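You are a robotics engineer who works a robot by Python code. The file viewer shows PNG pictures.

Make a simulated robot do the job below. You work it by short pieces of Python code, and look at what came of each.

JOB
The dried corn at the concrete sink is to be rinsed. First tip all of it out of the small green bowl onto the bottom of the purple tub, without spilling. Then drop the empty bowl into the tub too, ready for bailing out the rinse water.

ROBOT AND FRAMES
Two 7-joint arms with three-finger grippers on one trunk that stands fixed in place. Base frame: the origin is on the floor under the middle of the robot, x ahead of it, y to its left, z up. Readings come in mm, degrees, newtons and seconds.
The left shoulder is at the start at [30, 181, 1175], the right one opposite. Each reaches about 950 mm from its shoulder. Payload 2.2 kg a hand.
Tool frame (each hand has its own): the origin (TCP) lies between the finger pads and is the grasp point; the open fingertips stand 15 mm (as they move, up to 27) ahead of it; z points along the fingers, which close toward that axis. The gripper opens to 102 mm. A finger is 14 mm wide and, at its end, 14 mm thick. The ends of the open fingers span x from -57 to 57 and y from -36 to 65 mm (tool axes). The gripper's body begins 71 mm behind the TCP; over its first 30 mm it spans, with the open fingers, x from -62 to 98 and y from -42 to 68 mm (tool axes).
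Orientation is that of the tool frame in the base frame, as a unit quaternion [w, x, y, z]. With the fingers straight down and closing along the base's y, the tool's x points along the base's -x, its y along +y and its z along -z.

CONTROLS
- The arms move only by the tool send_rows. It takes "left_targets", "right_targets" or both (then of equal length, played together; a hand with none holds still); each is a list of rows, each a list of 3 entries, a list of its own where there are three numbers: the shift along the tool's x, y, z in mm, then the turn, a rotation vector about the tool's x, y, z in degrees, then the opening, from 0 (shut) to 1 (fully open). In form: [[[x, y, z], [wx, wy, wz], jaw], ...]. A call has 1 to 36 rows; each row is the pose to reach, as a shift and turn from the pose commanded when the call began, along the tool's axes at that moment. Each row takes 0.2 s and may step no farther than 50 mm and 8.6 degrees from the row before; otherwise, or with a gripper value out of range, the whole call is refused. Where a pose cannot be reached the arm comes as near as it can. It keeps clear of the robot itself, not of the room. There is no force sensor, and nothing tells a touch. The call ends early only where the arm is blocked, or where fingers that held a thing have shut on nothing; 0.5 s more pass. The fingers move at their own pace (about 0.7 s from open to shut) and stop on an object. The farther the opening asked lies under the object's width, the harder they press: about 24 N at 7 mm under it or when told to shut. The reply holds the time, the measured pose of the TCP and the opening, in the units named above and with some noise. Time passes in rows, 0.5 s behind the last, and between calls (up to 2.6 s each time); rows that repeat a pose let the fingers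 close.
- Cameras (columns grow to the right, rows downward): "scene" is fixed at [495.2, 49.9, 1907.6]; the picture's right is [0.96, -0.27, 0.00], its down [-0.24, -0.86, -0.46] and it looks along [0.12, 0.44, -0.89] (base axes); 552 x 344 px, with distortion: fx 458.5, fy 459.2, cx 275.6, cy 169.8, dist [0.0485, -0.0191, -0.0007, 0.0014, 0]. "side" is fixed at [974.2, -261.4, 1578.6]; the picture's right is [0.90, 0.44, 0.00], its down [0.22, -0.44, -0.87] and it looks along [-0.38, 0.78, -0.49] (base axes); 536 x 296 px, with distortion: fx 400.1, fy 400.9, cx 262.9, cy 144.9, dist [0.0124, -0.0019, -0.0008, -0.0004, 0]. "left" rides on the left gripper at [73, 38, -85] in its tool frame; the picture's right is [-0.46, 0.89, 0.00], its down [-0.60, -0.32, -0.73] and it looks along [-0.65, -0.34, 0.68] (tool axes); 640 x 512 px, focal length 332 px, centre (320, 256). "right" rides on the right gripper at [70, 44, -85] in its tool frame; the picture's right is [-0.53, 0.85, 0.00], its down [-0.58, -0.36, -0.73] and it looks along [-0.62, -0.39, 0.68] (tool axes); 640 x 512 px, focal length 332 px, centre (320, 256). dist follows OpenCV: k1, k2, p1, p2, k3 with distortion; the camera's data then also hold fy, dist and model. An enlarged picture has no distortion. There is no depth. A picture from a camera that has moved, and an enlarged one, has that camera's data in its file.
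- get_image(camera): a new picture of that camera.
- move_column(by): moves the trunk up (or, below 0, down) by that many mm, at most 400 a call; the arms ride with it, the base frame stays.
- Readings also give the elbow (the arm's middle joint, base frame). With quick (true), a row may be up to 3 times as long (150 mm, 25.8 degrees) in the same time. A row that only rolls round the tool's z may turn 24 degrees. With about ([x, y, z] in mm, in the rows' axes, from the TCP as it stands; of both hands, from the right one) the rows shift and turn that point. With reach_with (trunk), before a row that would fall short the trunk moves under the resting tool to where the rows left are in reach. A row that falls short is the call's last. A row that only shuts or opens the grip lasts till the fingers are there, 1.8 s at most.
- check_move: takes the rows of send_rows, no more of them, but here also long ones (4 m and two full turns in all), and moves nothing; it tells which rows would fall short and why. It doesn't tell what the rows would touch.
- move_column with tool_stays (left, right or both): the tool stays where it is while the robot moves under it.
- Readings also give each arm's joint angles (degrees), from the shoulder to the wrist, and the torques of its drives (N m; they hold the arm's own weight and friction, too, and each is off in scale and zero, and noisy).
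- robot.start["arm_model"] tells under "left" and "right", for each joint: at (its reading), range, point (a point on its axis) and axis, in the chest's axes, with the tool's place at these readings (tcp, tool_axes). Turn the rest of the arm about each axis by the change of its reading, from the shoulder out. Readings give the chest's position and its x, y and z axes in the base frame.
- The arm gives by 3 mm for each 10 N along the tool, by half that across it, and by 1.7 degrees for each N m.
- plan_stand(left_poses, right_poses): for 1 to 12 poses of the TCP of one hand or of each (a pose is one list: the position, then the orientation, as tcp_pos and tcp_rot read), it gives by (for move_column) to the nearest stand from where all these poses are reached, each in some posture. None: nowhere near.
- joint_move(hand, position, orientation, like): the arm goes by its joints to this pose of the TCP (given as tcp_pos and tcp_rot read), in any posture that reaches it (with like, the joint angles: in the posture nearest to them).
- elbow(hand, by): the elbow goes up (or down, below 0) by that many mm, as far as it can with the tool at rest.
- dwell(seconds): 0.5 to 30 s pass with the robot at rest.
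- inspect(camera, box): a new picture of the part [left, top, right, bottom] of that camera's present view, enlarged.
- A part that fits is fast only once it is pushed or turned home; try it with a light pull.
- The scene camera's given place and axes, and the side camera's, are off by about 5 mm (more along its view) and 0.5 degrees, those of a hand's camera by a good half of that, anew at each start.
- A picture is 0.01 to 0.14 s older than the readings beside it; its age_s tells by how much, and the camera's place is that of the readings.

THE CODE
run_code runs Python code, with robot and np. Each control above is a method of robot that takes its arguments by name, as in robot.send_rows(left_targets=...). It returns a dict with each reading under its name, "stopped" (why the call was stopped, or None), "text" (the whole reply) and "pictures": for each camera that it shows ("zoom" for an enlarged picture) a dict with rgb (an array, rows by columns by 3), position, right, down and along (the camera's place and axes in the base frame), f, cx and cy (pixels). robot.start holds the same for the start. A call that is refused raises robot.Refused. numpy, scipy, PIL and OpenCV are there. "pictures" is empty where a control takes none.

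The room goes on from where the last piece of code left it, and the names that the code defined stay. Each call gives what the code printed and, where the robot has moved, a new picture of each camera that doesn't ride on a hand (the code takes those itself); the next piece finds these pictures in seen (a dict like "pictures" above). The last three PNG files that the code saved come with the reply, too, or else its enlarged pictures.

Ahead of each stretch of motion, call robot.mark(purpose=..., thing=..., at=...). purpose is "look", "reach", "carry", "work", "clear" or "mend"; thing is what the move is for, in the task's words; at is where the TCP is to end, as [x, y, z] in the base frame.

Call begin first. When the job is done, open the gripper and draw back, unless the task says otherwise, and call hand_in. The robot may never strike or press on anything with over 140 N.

Request:
begin()

```text
The code runs in /workdir/runs/start0.
t: 0.0
left_tcp_pos: [357.3, 414.6, 1330.9]
left_tcp_rot: [-0.001, 0.0, 1.0, -0.001]
left_gripper_width: 100.0
left_joint angles: [14.7, -7.1, 0.4, 91.7, -19.4, 89.5, -15.5]
left_joint torques: [-3.03, -8.68, -10.65, -6.79, 0.19, -0.03, -0.11]
left_elbow: [25.0, 308.7, 1528.6]
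right_tcp_pos: [491.9, 55.3, 1359.4]
right_tcp_rot: [-0.001, 0.0, 1.0, 0.0]
right_gripper_width: 99.3
right_joint angles: [-38.3, 31.8, 3.4, 57.9, -15.8, 99.2, 37.5]
right_joint torques: [-5.51, -19.08, -18.6, -6.73, 0.06, -0.13, 0.09]
right_elbow: [219.9, -143.9, 1496.8]
trunk travel left (down, up): [-259.0, 281.0]
chest position: [1.8, 1.8, 1174.3]
chest axes: [[1.0, 0.0, -0.0023], [0.0, 1.0, -0.0014], [0.0023, 0.0014, 1.0]]
at 0 s; pictures: scene, side
```

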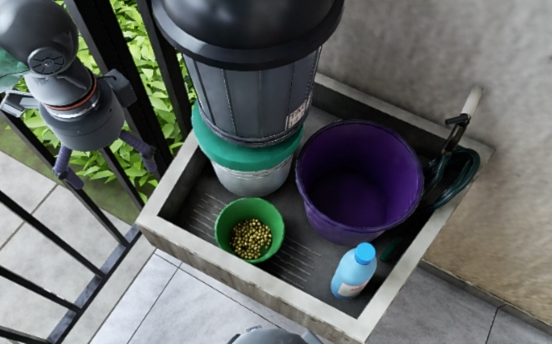

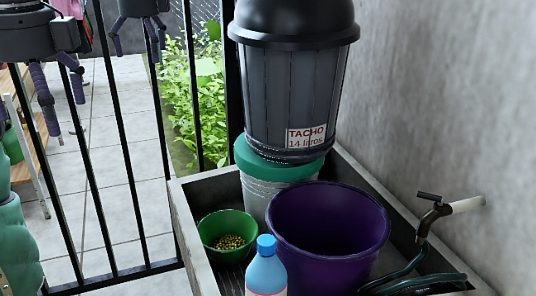

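```python
from PIL import Image
import json
s=robot.start
print(s.keys())
print(s['text'])
print(json.dumps(s['arm_model'],default=lambda o:np.array(o).tolist()))
for k,p in s['pictures'].items():
    print(k,{a:b for a,b in p.items() if a!='rgb'})
def save(p,name,scale=1):
    im=Image.fromarray(np.array(p['rgb']).astype(np.uint8))
    if scale!=1: im=im.resize((int(im.width*scale),int(im.height*scale)),Image.LANCZOS)
    im.save(name)
z1=robot.inspect(camera='scene',box=[200,180,300,280])['pictures']['zoom']
z2=robot.inspect(camera='side',box=[180,190,280,280])['pictures']['zoom']
for p in (z1,z2):
    print({a:b for a,b in p.items() if a!='rgb'},p['rgb'].shape)
save(z1,'a.png');save(z2,'b.png');save(s['pictures']['scene'],'c.png',2.5)
```

```text
dict_keys(['stopped', 'text', 't', 'left_tcp_pos', 'left_tcp_rot', 'left_gripper_width', 'left_joint angles', 'left_joint torques', 'left_elbow', 'right_tcp_pos', 'right_tcp_rot', 'right_gripper_width', 'right_joint angles', 'right_joint torques', 'right_elbow', 'trunk travel left (down, up)', 'chest position', 'chest axes', 'pictures', 'arm_model'])
t: 0.0
left_tcp_pos: [357.3, 414.6, 1330.9]
left_tcp_rot: [-0.001, 0.0, 1.0, -0.001]
left_gripper_width: 100.0
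left_joint angles: [14.7, -7.1, 0.4, 91.7, -19.4, 89.5, -15.5]
left_joint torques: [-3.03, -8.68, -10.65, -6.79, 0.19, -0.03, -0.11]
left_elbow: [25.0, 308.7, 1528.6]
right_tcp_pos: [491.9, 55.3, 1359.4]
right_tcp_rot: [-0.001, 0.0, 1.0, 0.0]
right_gripper_width: 99.3
right_joint angles: [-38.3, 31.8, 3.4, 57.9, -15.8, 99.2, 37.5]
right_joint torques: [-5.51, -19.08, -18.6, -6.73, 0.06, -0.13, 0.09]
right_elbow: [219.9, -143.9, 1496.8]
trunk travel left (down, up): [-259.0, 281.0]
chest position: [1.8, 1.8, 1174.3]
chest axes: [[1.0, 0.0, -0.0023], [0.0, 1.0, -0.0014], [0.0023, 0.0014, 1.0]]
{"left": {"at": [14.73, -7.06, 0.44, 91.71, -19.37, 89.55, -15.5], "range": [[-129.0, 129.0], [-84.0, 118.0], [-26.0, 95.0], [2.0, 147.0], [-164.0, 164.0], [-115.0, 115.0], [-172.0, 172.0]], "point": [[27.6, 122.4, -155.8], [27.3, 179.6, 1.7], [4.6, 237.5, 178.2], [19.8, 306.4, 355.7], [123.2, 348.1, 391.2], [349.6, 410.9, 390.3], [349.9, 411.0, 320.3]], "axis": [[-0.0022, 0.3416, 0.9399], [-0.2534, 0.909, -0.3309], [-0.2534, 0.909, -0.3309], [-0.2534, 0.909, -0.3309], [-0.9636, -0.2672, 0.0039], [-0.2672, 0.9636, 0.0008], [-0.0036, -0.0019, 1.0]], "slides": [false, false, false, false, false, false, false], "tcp": [350.5, 411.3, 161.8], "tool_axes": [[-1.0, 0.0, -0.0036], [0.0, 1.0, 0.0019], [0.0036, 0.0019, -1.0]]}, "right": {"at": [-38.35, 31.79, 3.45, 57.9, -15.82, 99.2, 37.5], "range": [[-129.0, 129.0], [-84.0, 118.0], [-26.0, 95.0], [2.0, 147.0], [-164.0, 164.0], [-115.0, 115.0], [-172.0, 172.0]], "point": [[27.6, -125.3, -156.1], [27.3, -182.9, 1.1], [104.2, -180.3, 171.8], [212.9, -144.3, 324.7], [301.0, -89.8, 378.9], [484.9, 51.3, 417.4], [485.2, 51.5, 347.4]], "axis": [[0.0022, 0.3442, -0.9389], [-0.6211, 0.7363, 0.2685], [-0.6211, 0.7363, 0.2685], [-0.6211, 0.7363, 0.2685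], [0.7827, 0.6005, 0.1638], [-0.6086, 0.7935, -0.0005], [0.0035, 0.0021, -1.0]], "slides": [false, false, false, false, false, false, false], "tcp": [485.7, 51.8, 188.9], "tool_axes": [[-1.0, 0.0001, -0.0035], [0.0001, 1.0, 0.0021], [0.0035, 0.0021, -1.0]]}}
scene {'position': array([ 495.2,   49.9, 1907.6]), 'right': array([ 0.9639, -0.2664,  0.    ]), 'down': array([-0.2364, -0.8554, -0.4609]), 'along': array([ 0.1228,  0.4443, -0.8874]), 'f': 458.5, 'cx': 275.6, 'cy': 169.8, 'fy': 459.2, 'dist': array([ 0.0485, -0.0191, -0.0007,  0.0014,  0.    ]), 'model': 'radial', 'age_s': 0.046}
right {'position': array([ 422.5,   99.5, 1444.7]), 'right': array([ 0.5344,  0.8452, -0.0024]), 'down': array([ 0.5776, -0.3631,  0.7312]), 'along': array([ 0.6171, -0.392 , -0.6822]), 'f': 331.6, 'cx': 320.0, 'cy': 256.0, 'age_s': 0.044}
left {'position': array([ 284.,  453., 1417.]), 'right': array([ 4.636e-01,  8.861e-01, -7.000e-04]), 'down': array([ 0.6046, -0.3158,  0.7313]), 'along': array([ 0.6477, -0.3394, -0.6821]), 'f': 331.6, 'cx': 320.0, 'cy': 256.0, 'age_s': 0.033}
side {'position': array([ 974.2, -261.4, 1578.6]), 'right': array([0.8994, 0.4372, 0.    ]), 'down': array([ 0.2162, -0.4447, -0.8692]), 'along': array([-0.38  ,  0.7817, -0.4944]), 'f': 400.1, 'cx': 262.9, 'cy': 144.9, 'fy': 400.9, 'dist': array([ 0.0124, -0.0019, -0.0008, -0.0004,  0.    ]), 'model': 'radial', 'age_s': 0.04}
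{'position': array([ 495.2,   49.9, 1907.6]), 'right': array([ 0.9639, -0.2664,  0.    ]), 'down': array([-0.2364, -0.8554, -0.4609]), 'along': array([ 0.1228,  0.4443, -0.8874]), 'f': 1596.3, 'cx': 364.9, 'cy': -35.6, 'age_s': 0.046} (347, 552, 3)
{'position': array([ 974.2, -261.4, 1578.6]), 'right': array([0.8994, 0.4372, 0.    ]), 'down': array([ 0.2162, -0.4447, -0.8692]), 'along': array([-0.38  ,  0.7817, -0.4944]), 'f': 1309.0, 'cx': 375.3, 'cy': -147.4, 'age_s': 0.04} (294, 536, 3)
at 0 s; pictures: a.png, b.png, c.png
```

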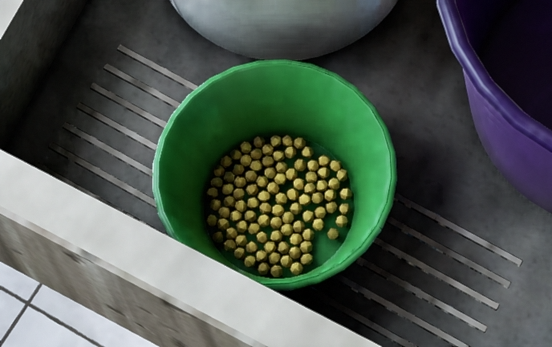

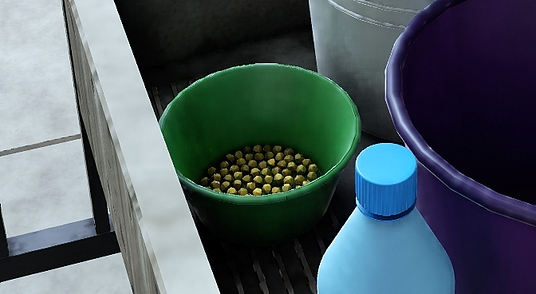

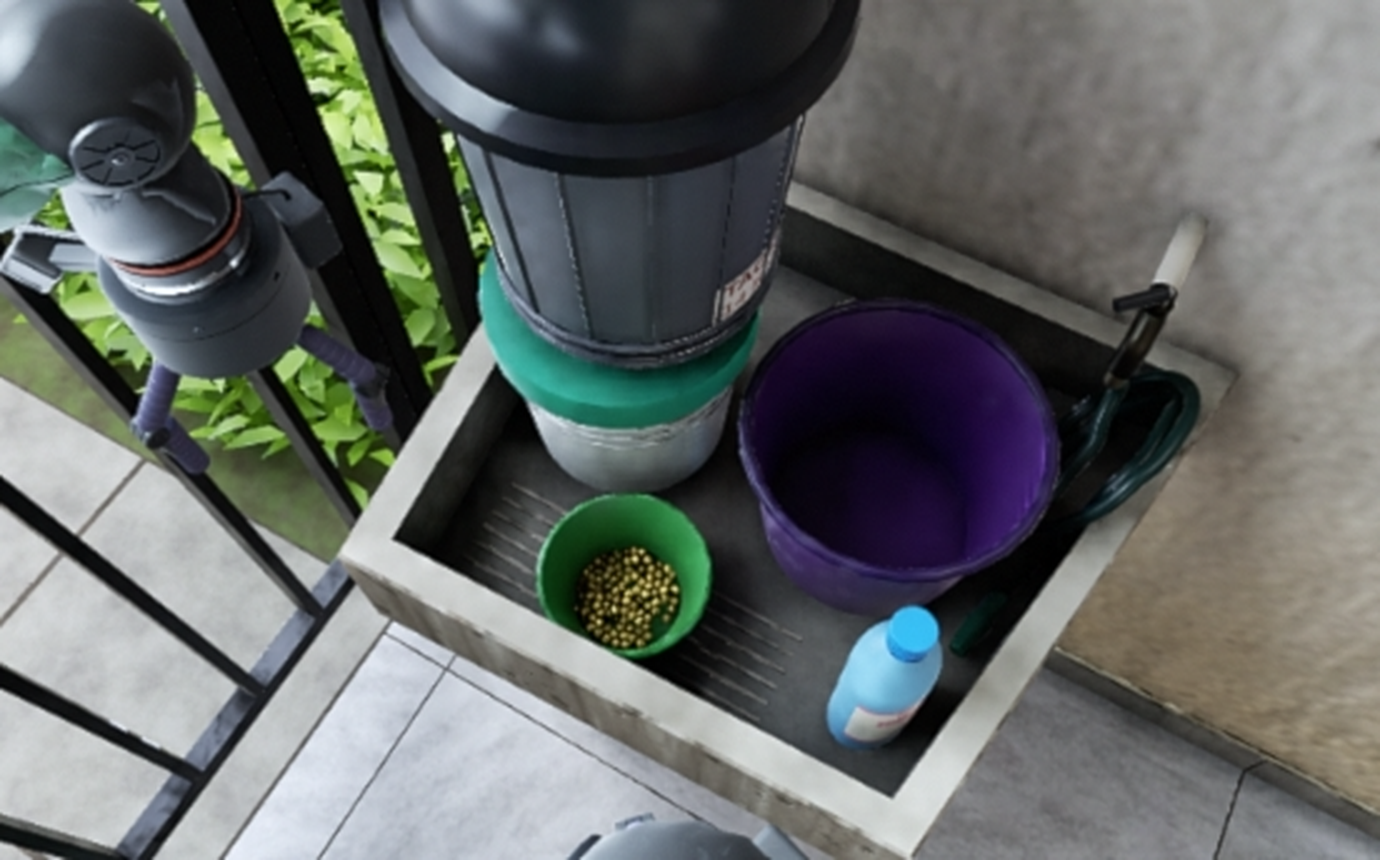

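```python
L0=robot.get_image(camera='left')['pictures']['left']
R0=robot.get_image(camera='right')['pictures']['right']
save(L0,'a.png',2);save(R0,'b.png',2);save(s['pictures']['side'],'c.png',2.5)
```

```text
at 0 s; pictures: a.png, b.png, c.png
```

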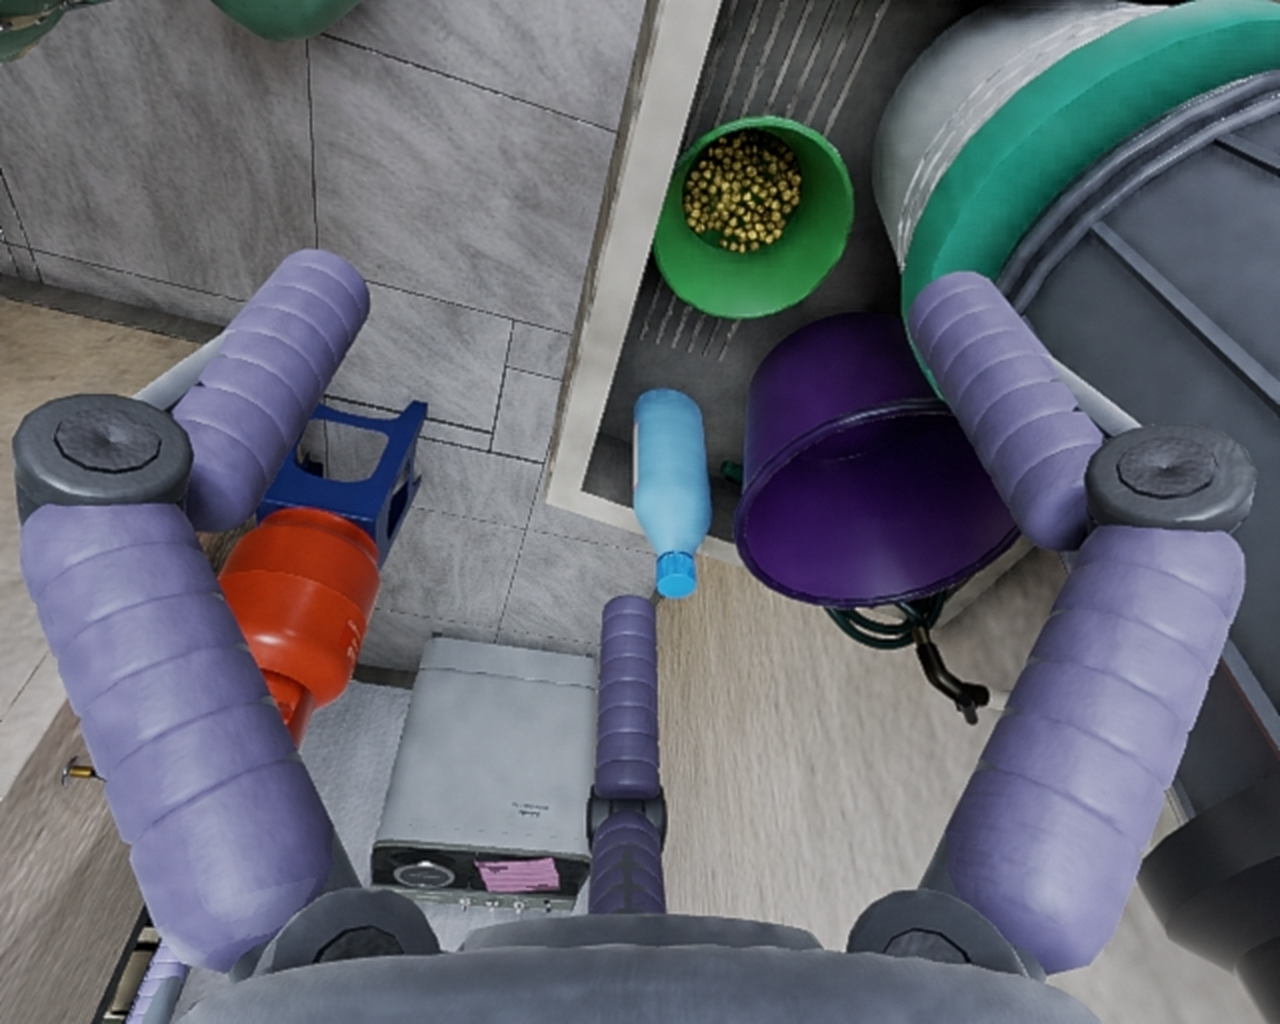

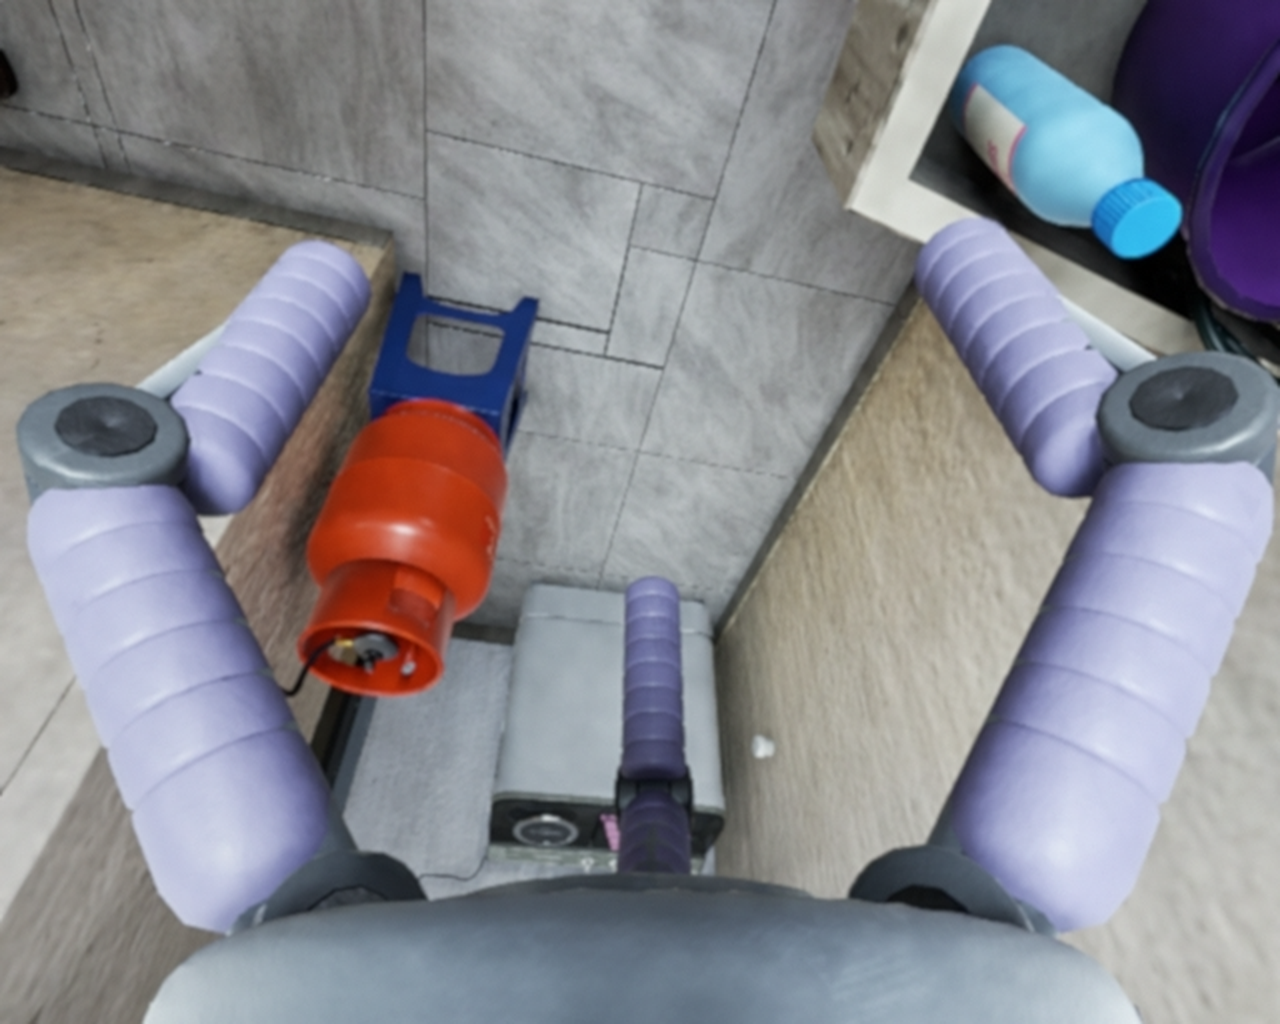

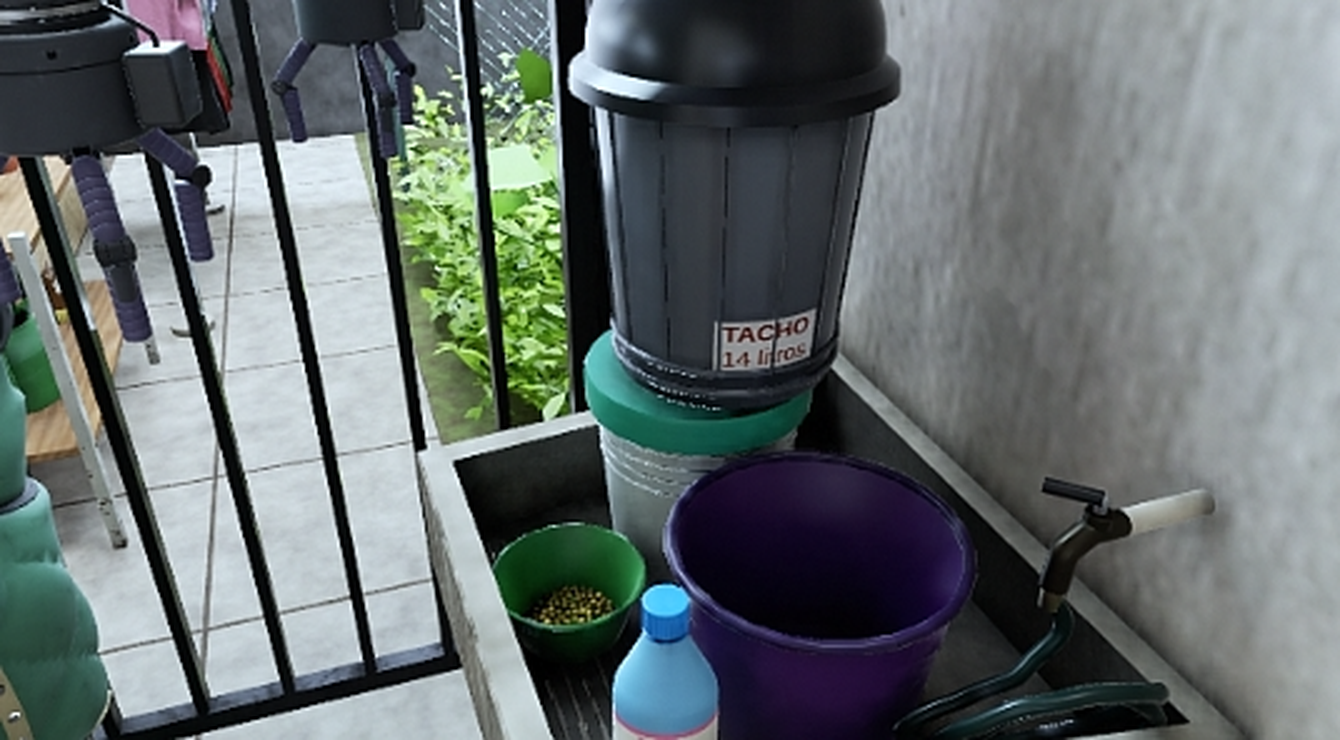

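```python
import cv2
from scipy.spatial.transform import Rotation as Rot, Slerp
from scipy.optimize import least_squares
def proj(p,X):
    X=np.atleast_2d(X).astype(float)-p['position']
    z=X@p['along'];x=X@p['right']/z;y=X@p['down']/z
    if 'dist' in p:
        k1,k2,p1,p2,k3=p['dist'];r2=x*x+y*y;g=1+k1*r2+k2*r2**2+k3*r2**3
        x,y=x*g+2*p1*x*y+p2*(r2+2*x*x),y*g+p1*(r2+2*y*y)+2*p2*x*y
    return np.c_[p['f']*x+p['cx'],p.get('fy',p['f'])*y+p['cy']]
def ray(p,uv):
    uv=np.atleast_2d(uv).astype(float)
    if 'dist' in p:
        K=np.array([[p['f'],0,p['cx']],[0,p['fy'],p['cy']],[0,0,1]])
        xy=cv2.undistortPoints(uv.reshape(-1,1,2),K,np.array(p['dist'])).reshape(-1,2)
    else: xy=(uv-[p['cx'],p['cy']])/p['f']
    d=xy[:,:1]*p['right']+xy[:,1:]*p['down']+p['along']
    return d/np.linalg.norm(d,axis=1,keepdims=True)
def onz(p,uv,z):
    d=ray(p,uv);t=(z-p['position'][2])/d[:,2]
    return p['position']+d*t[:,None]
def tri(obs):
    A=np.zeros((3,3));b=np.zeros(3)
    for p,uv in obs:
        d=ray(p,uv)[0];M=np.eye(3)-np.outer(d,d);A+=M;b+=M@p['position']
    X=np.linalg.solve(A,b)
    res=[np.linalg.norm(np.cross(X-p['position'],ray(p,uv)[0])) for p,uv in obs]
    return X.round(1),np.round(res,1)
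SC=s['pictures']['scene'];SD=s['pictures']['side']
z3=robot.inspect(camera='scene',box=[285,110,435,255])['pictures']['zoom']
z4=robot.inspect(camera='side',box=[255,170,400,296])['pictures']['zoom']
z5=robot.inspect(camera='left',box=[310,45,445,170])['pictures']['zoom']
for p in (z3,z4,z5):
    print({a:b for a,b in p.items() if a!='rgb'},p['rgb'].shape)
save(z3,'a.png',2);save(z4,'b.png',2);save(z5,'c.png',2)
print('cap',tri([(SC,np.array([913,629])/2.5),(SD,np.array([666,600])/2.5),(L0,np.array([677,580])/2),(R0,np.array([1146,225])/2)]))
print('front right inner',tri([(SC,np.array([893,797])/2.5),(L0,np.array([582,491])/2),(R0,np.array([909,180])/2)]))
print('front right outer',tri([(SC,np.array([911,858])/2.5),(L0,np.array([547,503])/2),(R0,np.array([846,206])/2)]))
print('front left inner',tri([(SC,np.array([393,540])/2.5),(SD,np.array([453,461])/2.5)]))
print('front left outer',tri([(SC,np.array([340,555])/2.5),(SD,np.array([417,452])/2.5)]))
```

```text
{'position': array([ 495.2,   49.9, 1907.6]), 'right': array([ 0.9639, -0.2664,  0.    ]), 'down': array([-0.2364, -0.8554, -0.4609]), 'along': array([ 0.1228,  0.4443, -0.8874]), 'f': 1099.4, 'cx': 74.8, 'cy': 142.9, 'age_s': 0.046} (347, 552, 3)
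{'position': array([ 974.2, -261.4, 1578.6]), 'right': array([0.8994, 0.4372, 0.    ]), 'down': array([ 0.2162, -0.4447, -0.8692]), 'along': array([-0.38  ,  0.7817, -0.4944]), 'f': 934.4, 'cx': 117.2, 'cy': -58.6, 'age_s': 0.04} (294, 536, 3)
{'position': array([ 284.,  453., 1417.]), 'right': array([ 4.636e-01,  8.861e-01, -7.000e-04]), 'down': array([ 0.6046, -0.3158,  0.7313]), 'along': array([ 0.6477, -0.3394, -0.6821]), 'f': 1358.1, 'cx': 84.5, 'cy': 864.3, 'age_s': 0.033} (512, 640, 3)
cap (array([ 730.8,  259.8, 1047.5]), array([4.2, 4.2, 2.6, 2.5]))
front right inner (array([700.1, 165.7, 916.7]), array([2.5, 1.3, 3.2]))
front right outer (array([698.6, 118.9, 912. ]), array([2.5, 3.6, 5.8]))
front left inner (array([330.5, 513.4, 888.6]), array([3.1, 3.1]))
front left outer (array([279.8, 511.4, 887.7]), array([3.8, 3.8]))
at 0 s; pictures: a.png, b.png, c.png
```

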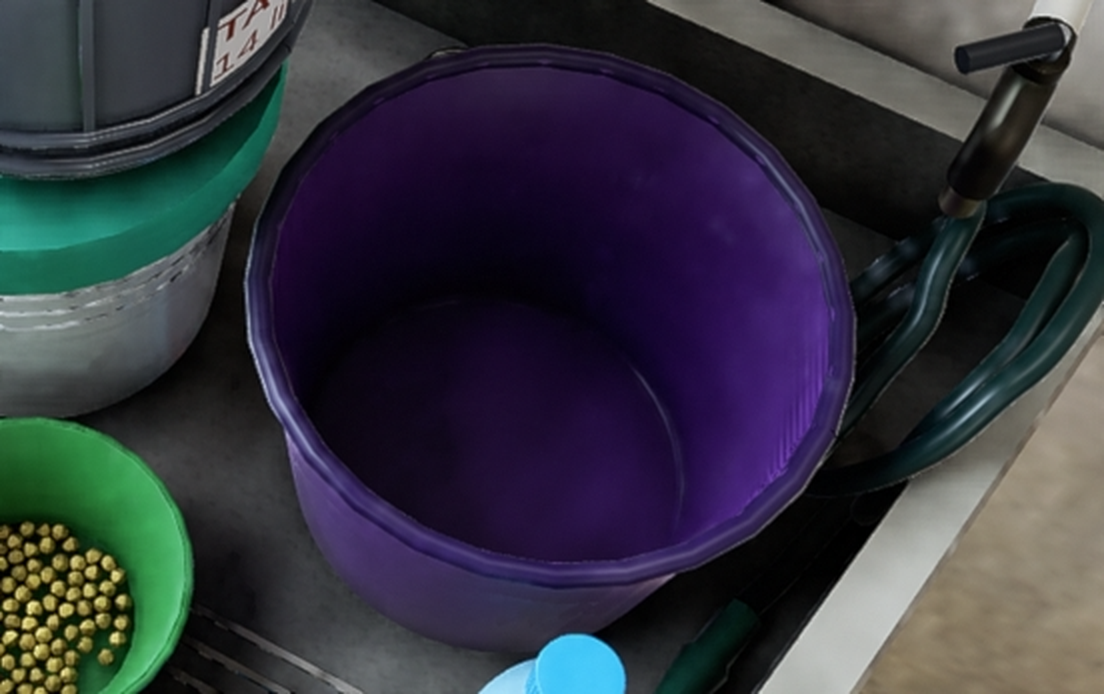

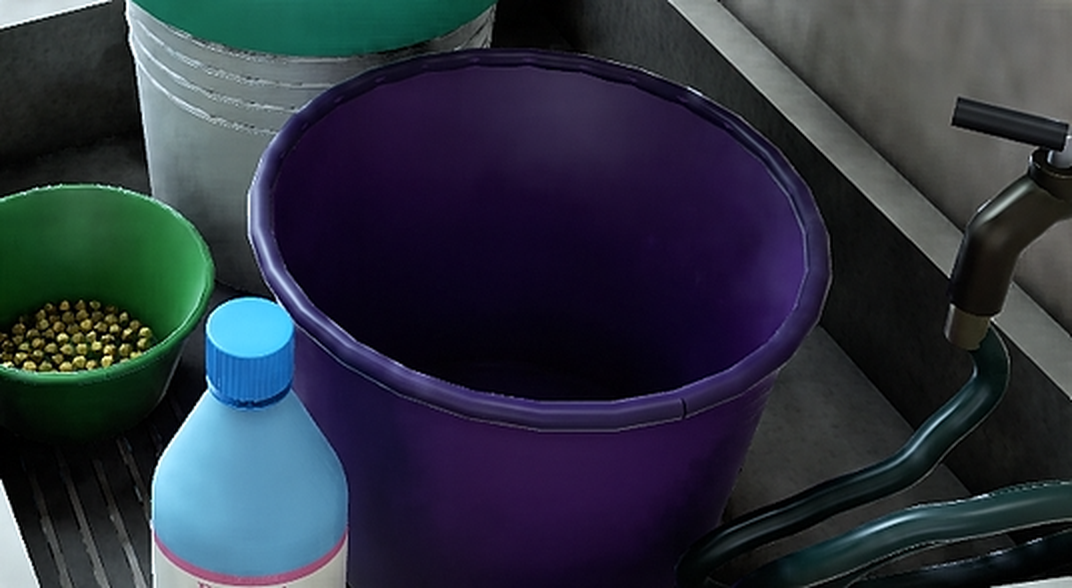

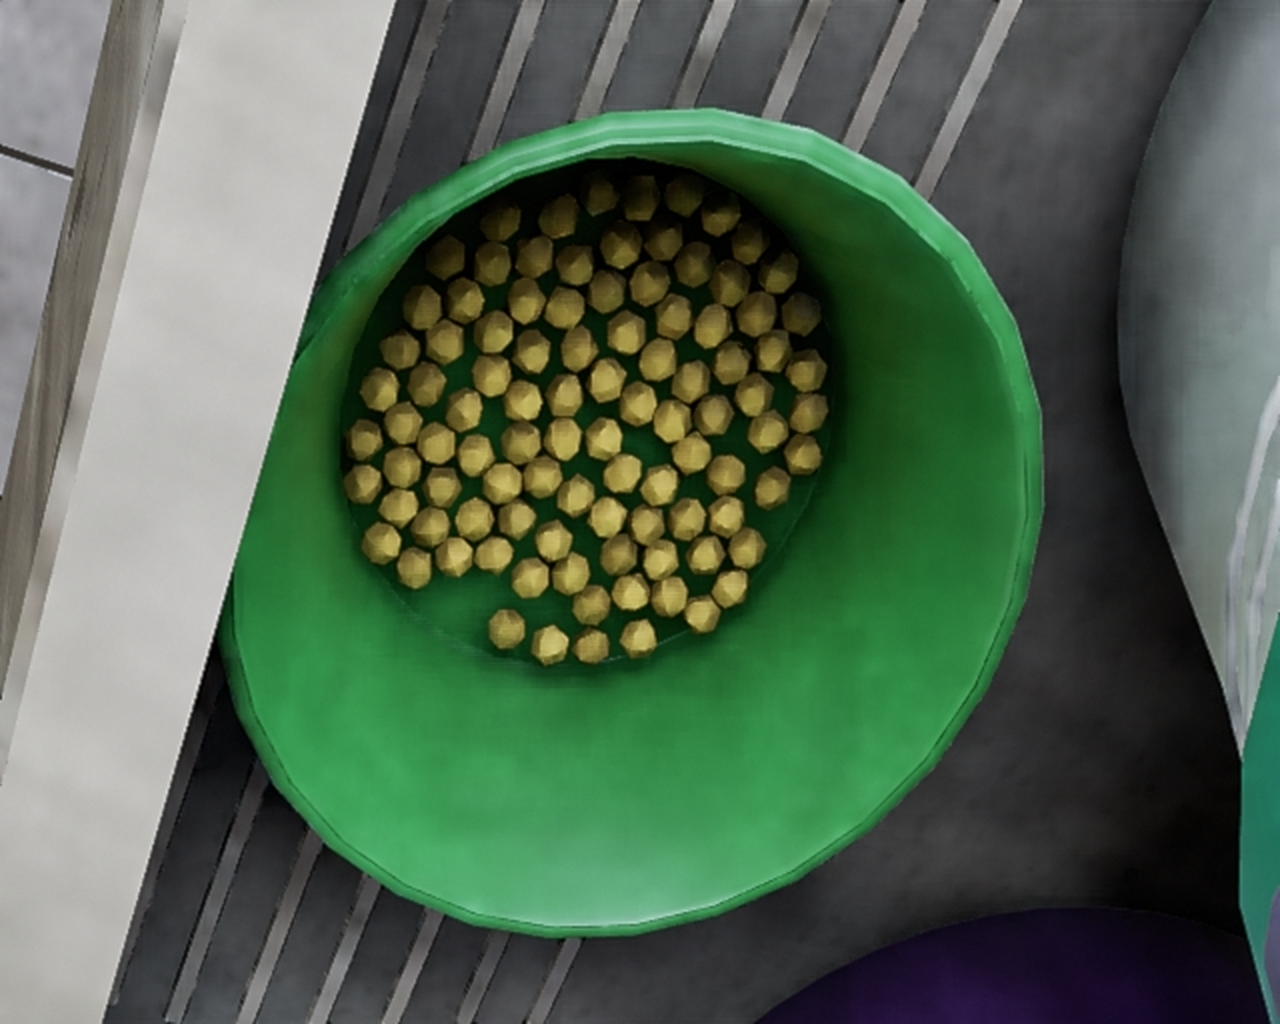

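```python
def zoom(cam,box): return robot.inspect(camera=cam,box=box)['pictures']['zoom']
z6=zoom('scene',[125,170,235,250]); z7=zoom('side',[155,160,255,230]); z8=zoom('scene',[295,235,400,344]); z9=zoom('left',[260,170,400,310]); z10=zoom('right',[400,0,640,170])
def mont(ps,name,scale=1):
    W=sum(p['rgb'].shape[1] for p in ps);H=max(p['rgb'].shape[0] for p in ps)
    im=Image.new('RGB',(W,H));x=0
    for p in ps:
        im.paste(Image.fromarray(np.array(p['rgb']).astype(np.uint8)),(x,0));print('offset',x);x+=p['rgb'].shape[1]
    if scale!=1: im=im.resize((int(W*scale),int(H*scale)),Image.LANCZOS)
    im.save(name)
mont([z6,z7],'a.png');mont([z8,z9],'b.png');save(z10,'c.png')
```

```text
offset 0
offset 552
offset 0
offset 552
at 0 s; pictures: a.png, b.png, c.png
```

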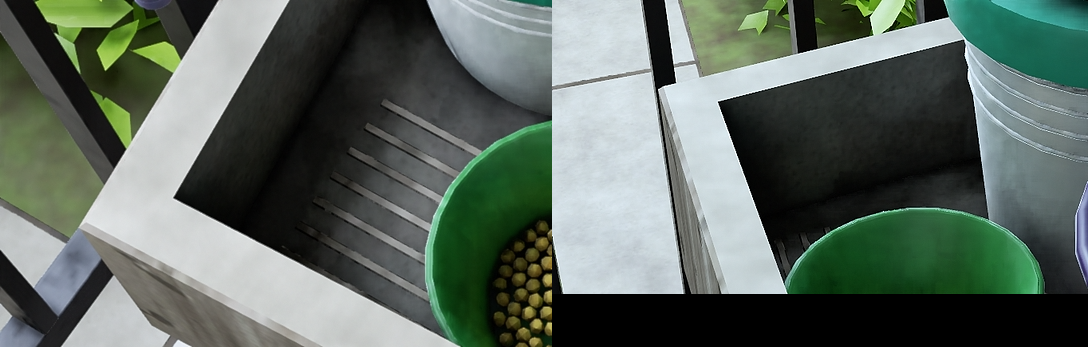

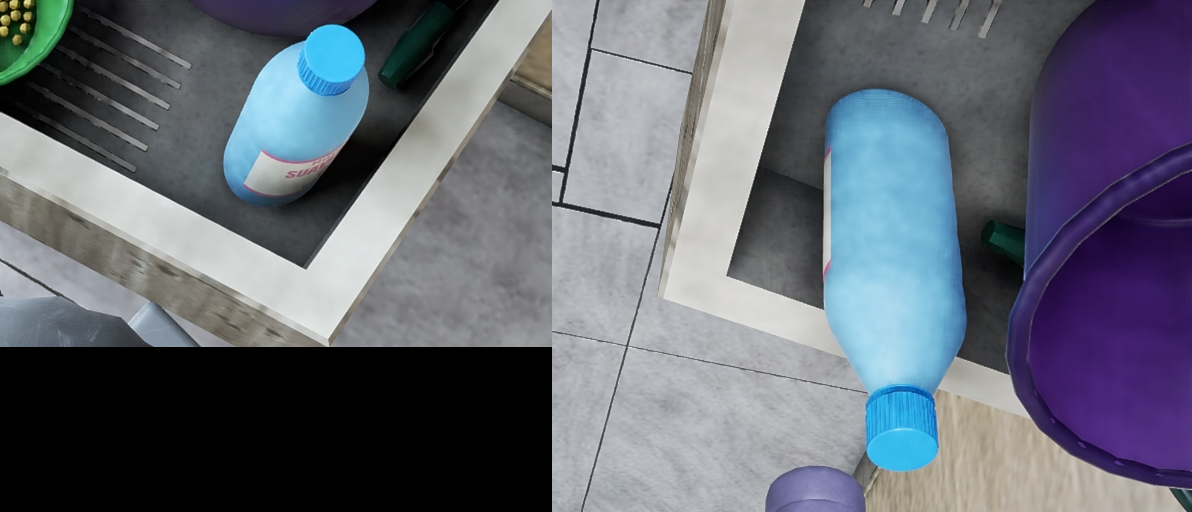

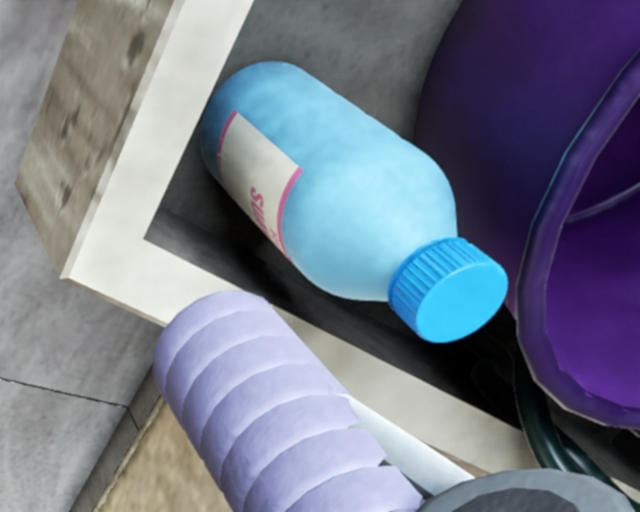

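```python
A=np.array
cams={'scene':SC,'side':SD,'left':L0,'right':R0}
pts={
 'cap':[('scene',z8,(334.5,53)),('side',z4,A((250,328))/2),('left',z9,(903-552,450)),('right',z10,(463,302))],
 'fri':[('scene',z8,(306,268)),('left',z9,(727-552,276)),('right',z10,(144,239))],
 'fli':[('scene',z6,(174,197)),('side',z7,(718-552,101))],
 'kern':[('scene',z1,(333,234)),('left',z5,A((506,629))/2)],
 'rib':[('scene',z8,(190,67)),('left',z9,(983-552,37))],
 'tile1':[('left',L0,A((491,453))/2),('right',R0,A((606,355))/2)],
 'tile2':[('left',L0,A((513,320))/2),('right',R0,A((641,183))/2)],
 'tap':[('scene',z3,A((960,60))/2),('side',z4,A((956,111))/2)],
}
circ={
 'bowl':[('scene',z1,A([(152.5,180),(160,137),(185,98),(225,70),(275,59),(320,67),(360,93),(387,130),(396,175),(390,210),(365,250),(325,278),(280,290)])),
   ('side',z2,A([(158,122),(175,95),(210,74),(262,63),(310,70),(345,92),(361,125),(352,158),(320,186),(280,200),(240,203),(200,193)])),
   ('left',z5,A([(700,108),(600,113),(500,147),(400,205),(330,272),(222,650),(262,762),(330,850),(420,905),(530,935),(640,937),(790,884),(935,765),(1010,630),(1044,490),(1040,405),(1015,320),(965,238),(895,172),(808,128)])/2)],
 'tub':[('scene',z3,A([(246,290),(260,215),(310,130),(400,70),(520,43),(620,55),(720,100),(800,180),(848,280),(856,350),(840,430),(800,495),(720,555),(620,585),(520,583),(420,553),(330,490),(275,410)])/2),
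   ('side',z4,A([(248,215),(265,150),(320,92),(420,55),(520,47),(620,62),(720,105),(790,165),(830,250),(820,315),(770,375),(690,416),(580,432),(480,424),(380,385),(300,325)])/2),
   ('left',L0,A([(735,525),(750,475),(790,440),(850,410),(920,398),(745,565),(790,597),(850,608),(920,598),(980,570),(1020,535)])/2)],
}
tube={'bowl':2.5,'tub':6}
cn=list(cams)
def corr(p,d):
    q=dict(p);R=Rot.from_rotvec(np.radians(d[3:]))
    q['position']=p['position']+d[:3]
    for k in('right','down','along'): q[k]=R.apply(p[k])
    return q
def raycirc(p,uv,c):
    # signed distance from ray to circle (outside +)
    d=ray(p,uv);th=np.linspace(0,2*np.pi,1440,endpoint=False)
    C=np.c_[c[0]+c[3]*np.cos(th),c[1]+c[3]*np.sin(th),np.full_like(th,c[2])]
    P=onz(p,uv,c[2]);rad=P[:,:2]-c[:2];r=np.linalg.norm(rad,axis=1);u=rad/r[:,None]
    t=np.c_[-u[:,1],u[:,0],np.zeros(len(u))];n=np.cross(t,d);n/=np.linalg.norm(n,axis=1,keepdims=True)
    return (r-c[3])*np.abs((n[:,:2]*u).sum(1))
x0=np.r_[np.zeros(24),np.concatenate([tri([(p,uv) for _,p,uv in o])[0] for o in pts.values()]),[510,420,900,78],[730,450,1030,130]]
def unpack(x):
    D={n:x[6*i:6*i+6] for i,n in enumerate(cn)}
    P={n:x[24+3*i:27+3*i] for i,n in enumerate(pts)}
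    o=24+3*len(pts)
    C={n:x[o+4*i:o+4*i+4] for i,n in enumerate(circ)}
    return D,P,C
def res(x):
    D,P,C=unpack(x);r=[]
    for n in cn:
        k=1 if n in('scene','side') else .6
        r+=list(D[n][:3]/(4*k))+list(D[n][3:]/(.35*k))
    for n,o in pts.items():
        for c,p,uv in o:
            q=corr(p,D[c]);v=P[n]-q['position']
            r+=list(np.cross(v/np.linalg.norm(v),ray(q,uv)[0])/(0.002 if 'tile' in n or n=='tap' else 0.001))
    r+=[P['tile1'][2]/2,P['tile2'][2]/2,(P['fri'][2]-P['fli'][2])/1]
    for n,o in circ.items():
        for c,p,uv in o:
            r+=list((raycirc(corr(p,D[c]),uv,C[n])-tube[n])/1.5)
    return A(r)
sol=least_squares(res,x0);D,P,C=unpack(sol.x)
np.set_printoptions(suppress=True,precision=2,linewidth=150)
print(sol.cost,len(sol.fun));print(D);print(P);print(C)
```

```text
17.294525259889575 174
{'scene': array([-0.66,  0.67, -9.33, -0.12, -0.07,  0.04]), 'side': array([ 3.35, -1.07,  5.08,  0.2 ,  0.28, -0.06]), 'left': array([-1.44,  1.51,  0.99,  0.26,  0.19, -0.05]), 'right': array([ 0.47, -1.37,  0.32, -0.21, -0.16, -0.02])}
{'cap': array([ 730.61,  258.54, 1051.37]), 'fri': array([701.96, 163.36, 909.09]), 'fli': array([336.47, 502.05, 908.97]), 'kern': array([567.68, 393.59, 806.41]), 'rib': array([691.14, 340.94, 798.76]), 'tile1': array([1197.48, -500.91,    0.14]), 'tile2': array([ 885.16, -199.46,    0.01]), 'tap': array([ 970.76,  460.1 , 1102.96])}
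{'bowl': array([536.26, 426.02, 872.24,  80.13]), 'tub': array([795.42, 444.74, 995.1 , 133.81])}
at 0 s; pictures: none, as the robot has not moved
```

```python
def cc(p,c): return corr(p,D[c])
def fitc(P):
    P=P[:,:2];M=np.c_[2*P,np.ones(len(P))];b=(P**2).sum(1);x=np.linalg.lstsq(M,b,rcond=None)[0]
    return np.r_[x[:2],np.sqrt(x[2]+x[0]**2+x[1]**2)]
print('bowl bottom',fitc(onz(cc(z5,'left'),A([(342,450),(365,555),(430,630),(560,668),(670,645),(780,555),(835,440),(830,320),(740,200),(630,160)])/2,801)))
print('tub bottom',fitc(onz(cc(z3,'scene'),A([(630,362),(665,410),(683,480),(675,535),(480,298),(410,305),(330,360)])/2,801)))
def fitcirc(obs,x0):
    f=lambda c:np.concatenate([raycirc(cc(p,n),uv,c) for n,p,uv in obs])
    r=least_squares(f,x0);return r.x,np.abs(r.fun).max()
print('bin lid rim',fitcirc([('scene',SC,A([(380,20),(400,75),(450,128),(530,165),(620,176),(710,165),(790,120),(845,55),(860,10)])/2.5),('side',SD,A([(570,80),(590,103),(650,120),(730,127),(810,122),(870,110),(900,88)])/2.5)],[600,620,1350,140]))
print('teal lid',fitcirc([('scene',SC,A([(482,320),(505,375),(550,412),(620,428),(690,413),(740,370),(760,325)])/2.5),('side',SD,A([(585,395),(605,428),(650,448),(710,455),(770,443),(808,412)])/2.5)],[600,620,1000,120]))
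sc=cc(SC,'scene');sd=cc(SD,'side')
print('back right outer',onz(sc,A([(1237,373),(795,182),(1000,280)])/2.5,909))
print('tap wall',tri([(sc,A((1197,222))/2.5),(sd,A((1210,500))/2.5)]))
print('tap spout',tri([(sc,A((1115,382))/2.5),(sd,A((1048,605))/2.5)]))
print('tap top',tri([(sc,A((1165,292))/2.5),(sd,A((1100,497))/2.5)]))
# top view rectification
def rect(p,z,x0=200,x1=1150,y0=50,y1=900):
    xs,ys=np.meshgrid(np.arange(x0,x1),np.arange(y1,y0,-1))
    uv=proj(p,np.c_[xs.ravel(),ys.ravel(),np.full(xs.size,z)]).astype(np.float32)
    return cv2.remap(np.array(p['rgb']).astype(np.uint8),uv[:,0].reshape(xs.shape),uv[:,1].reshape(xs.shape),cv2.INTER_CUBIC)
Image.fromarray(rect(sc,909)).save('a.png')
g1=zoom('scene',[0,0,180,200]);g2=zoom('side',[0,0,190,150]);save(g1,'b.png',2);save(g2,'c.png',2)
```

```text
bowl bottom [537.66 425.98  54.14]
tub bottom [793.15 442.06 104.67]
bin lid rim (array([ 614.17,  655.08, 1345.42,  159.14]), np.float64(1.4501882894796874))
teal lid (array([592.58, 635.04, 999.55, 128.78]), np.float64(1.4031945116584656))
back right outer [[1166.92  455.47  909.  ]
 [ 821.88  798.71  909.  ]
 [ 986.74  620.23  909.  ]]
tap wall (array([1095.2,  536.9, 1074.9]), array([2., 2.]))
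tap spout (array([ 994.6,  436.2, 1004.9]), array([0.2, 0.2]))
tap top (array([1012.9,  459.5, 1105.5]), array([0.6, 0.6]))
at 0 s; pictures: a.png, b.png, c.png
```

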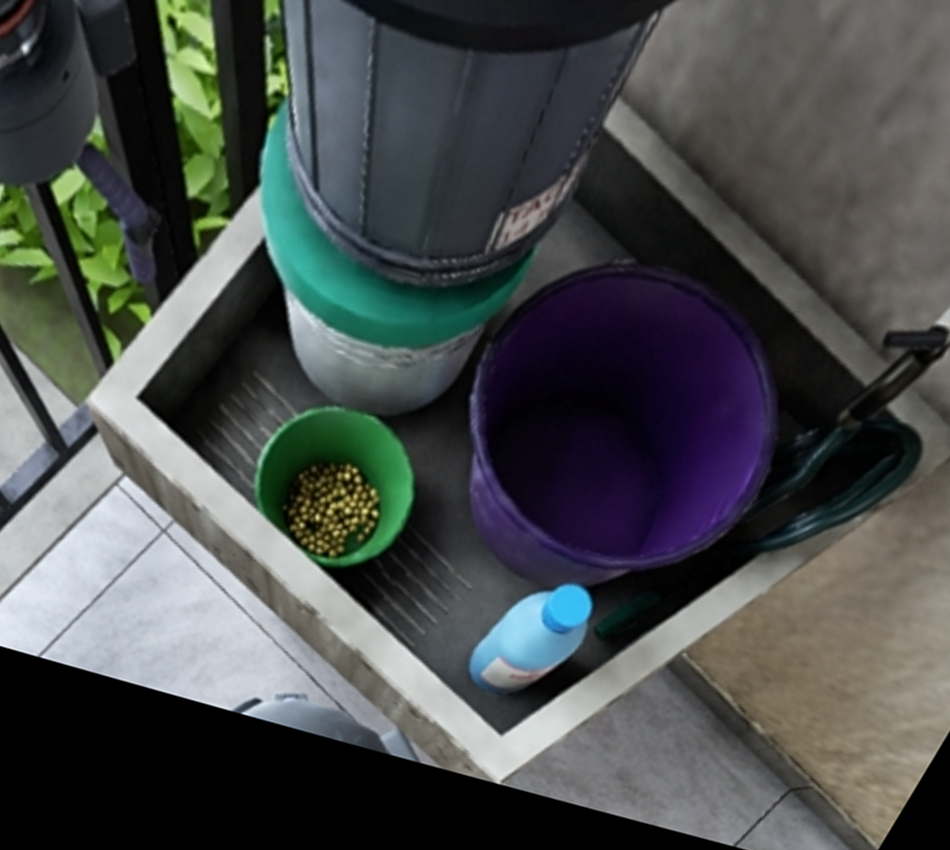

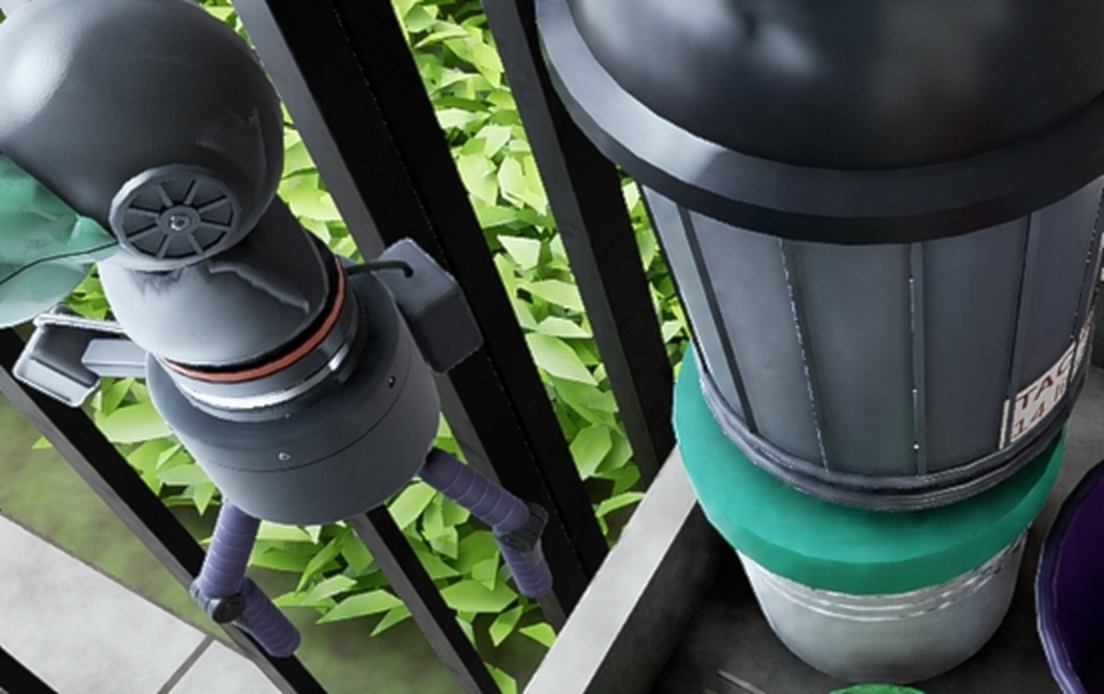

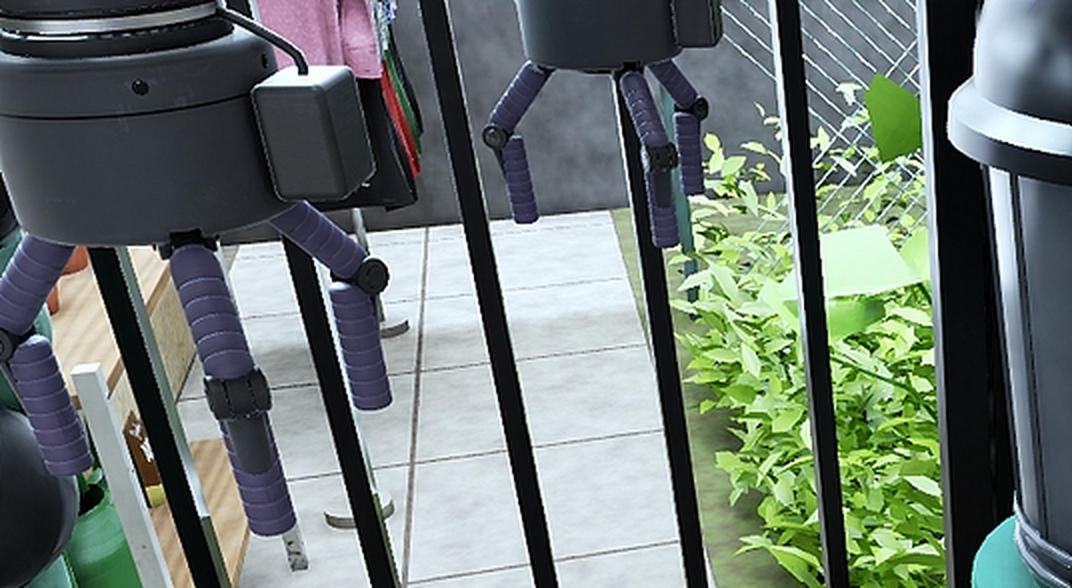

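```python
for z in (0,80,150):
    print(z,onz(sc,A([(340,570),(130,850)])/2.5,z),onz(sd,A([(450,655),(110,730)])/2.5,z))
def Rq(q): return Rot.from_quat([q[1],q[2],q[3],q[0]])
def qR(R): q=R.as_quat();return [q[3],q[0],q[1],q[2]]
pl=A(s['left_tcp_pos']);Rl=Rq(s['left_tcp_rot']);pr=A(s['right_tcp_pos']);Rr=Rq(s['right_tcp_rot'])
def ring(r,z,c=(0,0),n=32):
    t=np.linspace(0,2*np.pi,n,endpoint=False);return np.c_[c[0]+r*np.cos(t),c[1]+r*np.sin(t),np.full(n,z)]
def boxp(az,r0,r1,w,z0,z1,n=3):
    g=np.stack(np.meshgrid(np.linspace(r0,r1,n),np.linspace(-w,w,n),np.linspace(z0,z1,n)),-1).reshape(-1,3)
    return Rot.from_euler('z',az,degrees=True).apply(g)
body=np.vstack([ring(42,-71),ring(42,-95),ring(42,-118),ring(33,-135),ring(36,-160)])
sbox=boxp(147,42,60,13,-82,-114)
camb=boxp(27.5,72,102,20,-76,-110)
def overlay(p,sets,name,scale=2):
    im=cv2.resize(np.array(p['rgb']).astype(np.uint8),None,fx=scale,fy=scale,interpolation=cv2.INTER_CUBIC)
    for X,col in sets:
        for u,v in proj(p,X)*scale:
            if abs(u)<1e4 and abs(v)<1e4: cv2.circle(im,(int(round(u)),int(round(v))),2,col,-1)
    Image.fromarray(im).save(name)
def hand_sets(p,R): return [(R.apply(body)+p,(255,0,0)),(R.apply(sbox)+p,(255,255,0)),(R.apply(camb)+p,(0,255,255)),(R.apply(A([[0,58,15],[50,-29,15],[-50,-29,15],[0,0,-228.5]]))+p,(255,0,255))]
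overlay(cc(g1,'scene'),hand_sets(pl,Rl),'a.png');overlay(cc(g2,'side'),hand_sets(pl,Rl)+hand_sets(pr,Rr),'b.png')
AM=s['arm_model']['left']
at=A(AM['at']);ax=A(AM['axis']);ax/=np.linalg.norm(ax,axis=1,keepdims=True);pt=A(AM['point']);rng=A(AM['range'])
CH=A(s['chest position']);CA=A(s['chest axes']).T
def fk(q,dz=0):
    R=np.eye(3);t=np.zeros(3);J=[]
    for i in range(7):
        J.append(R@pt[i]+t)
        Ri=Rot.from_rotvec(ax[i]*np.radians(q[i]-at[i])).as_matrix()
        t=t+R@(pt[i]-Ri@pt[i]);R=R@Ri
    o=CH+[0,0,dz]
    return CA@(R@A(AM['tcp'])+t)+o, CA@R@A(AM['tool_axes']).T, A(J)@CA.T+o
print(fk(at))
best=max((np.linalg.norm(fk([0,0,a,b,0,0,0])[2][5]-fk([0,0,a,b,0,0,0])[2][1]),a,b) for a in range(-10,20,2) for b in range(2,30,2));print(best)
```

```text
0 [[  96.03  882.65   -0.  ]
 [-272.37  512.15    0.  ]] [[ -99.98  939.63   -0.  ]
 [-580.75  492.56   -0.  ]]
80 [[ 112.83  847.58   80.  ]
 [-240.05  492.69   80.  ]] [[ -45.54  878.91   80.  ]
 [-502.04  454.42   80.  ]]
150 [[ 127.52  816.9   150.  ]
 [-211.77  475.67  150.  ]] [[   2.08  825.77  150.  ]
 [-433.16  421.05  150.  ]]
(array([ 352.67,  413.33, 1334.72]), array([[-1.,  0.,  0.],
       [-0.,  1.,  0.],
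       [-0.,  0., -1.]]), array([[  29.04,  123.98, 1018.27],
       [  29.1 ,  181.4 , 1175.69],
       [   6.81,  239.55, 1352.16],
       [  22.42,  308.7 , 1529.53],
       [ 125.9 ,  350.45, 1564.73],
       [ 352.3 ,  413.25, 1563.22],
       [ 352.44,  413.25, 1493.22]]))
(np.float64(725.7744838806933), -10, 18)
at 0 s; pictures: a.png, b.png
```

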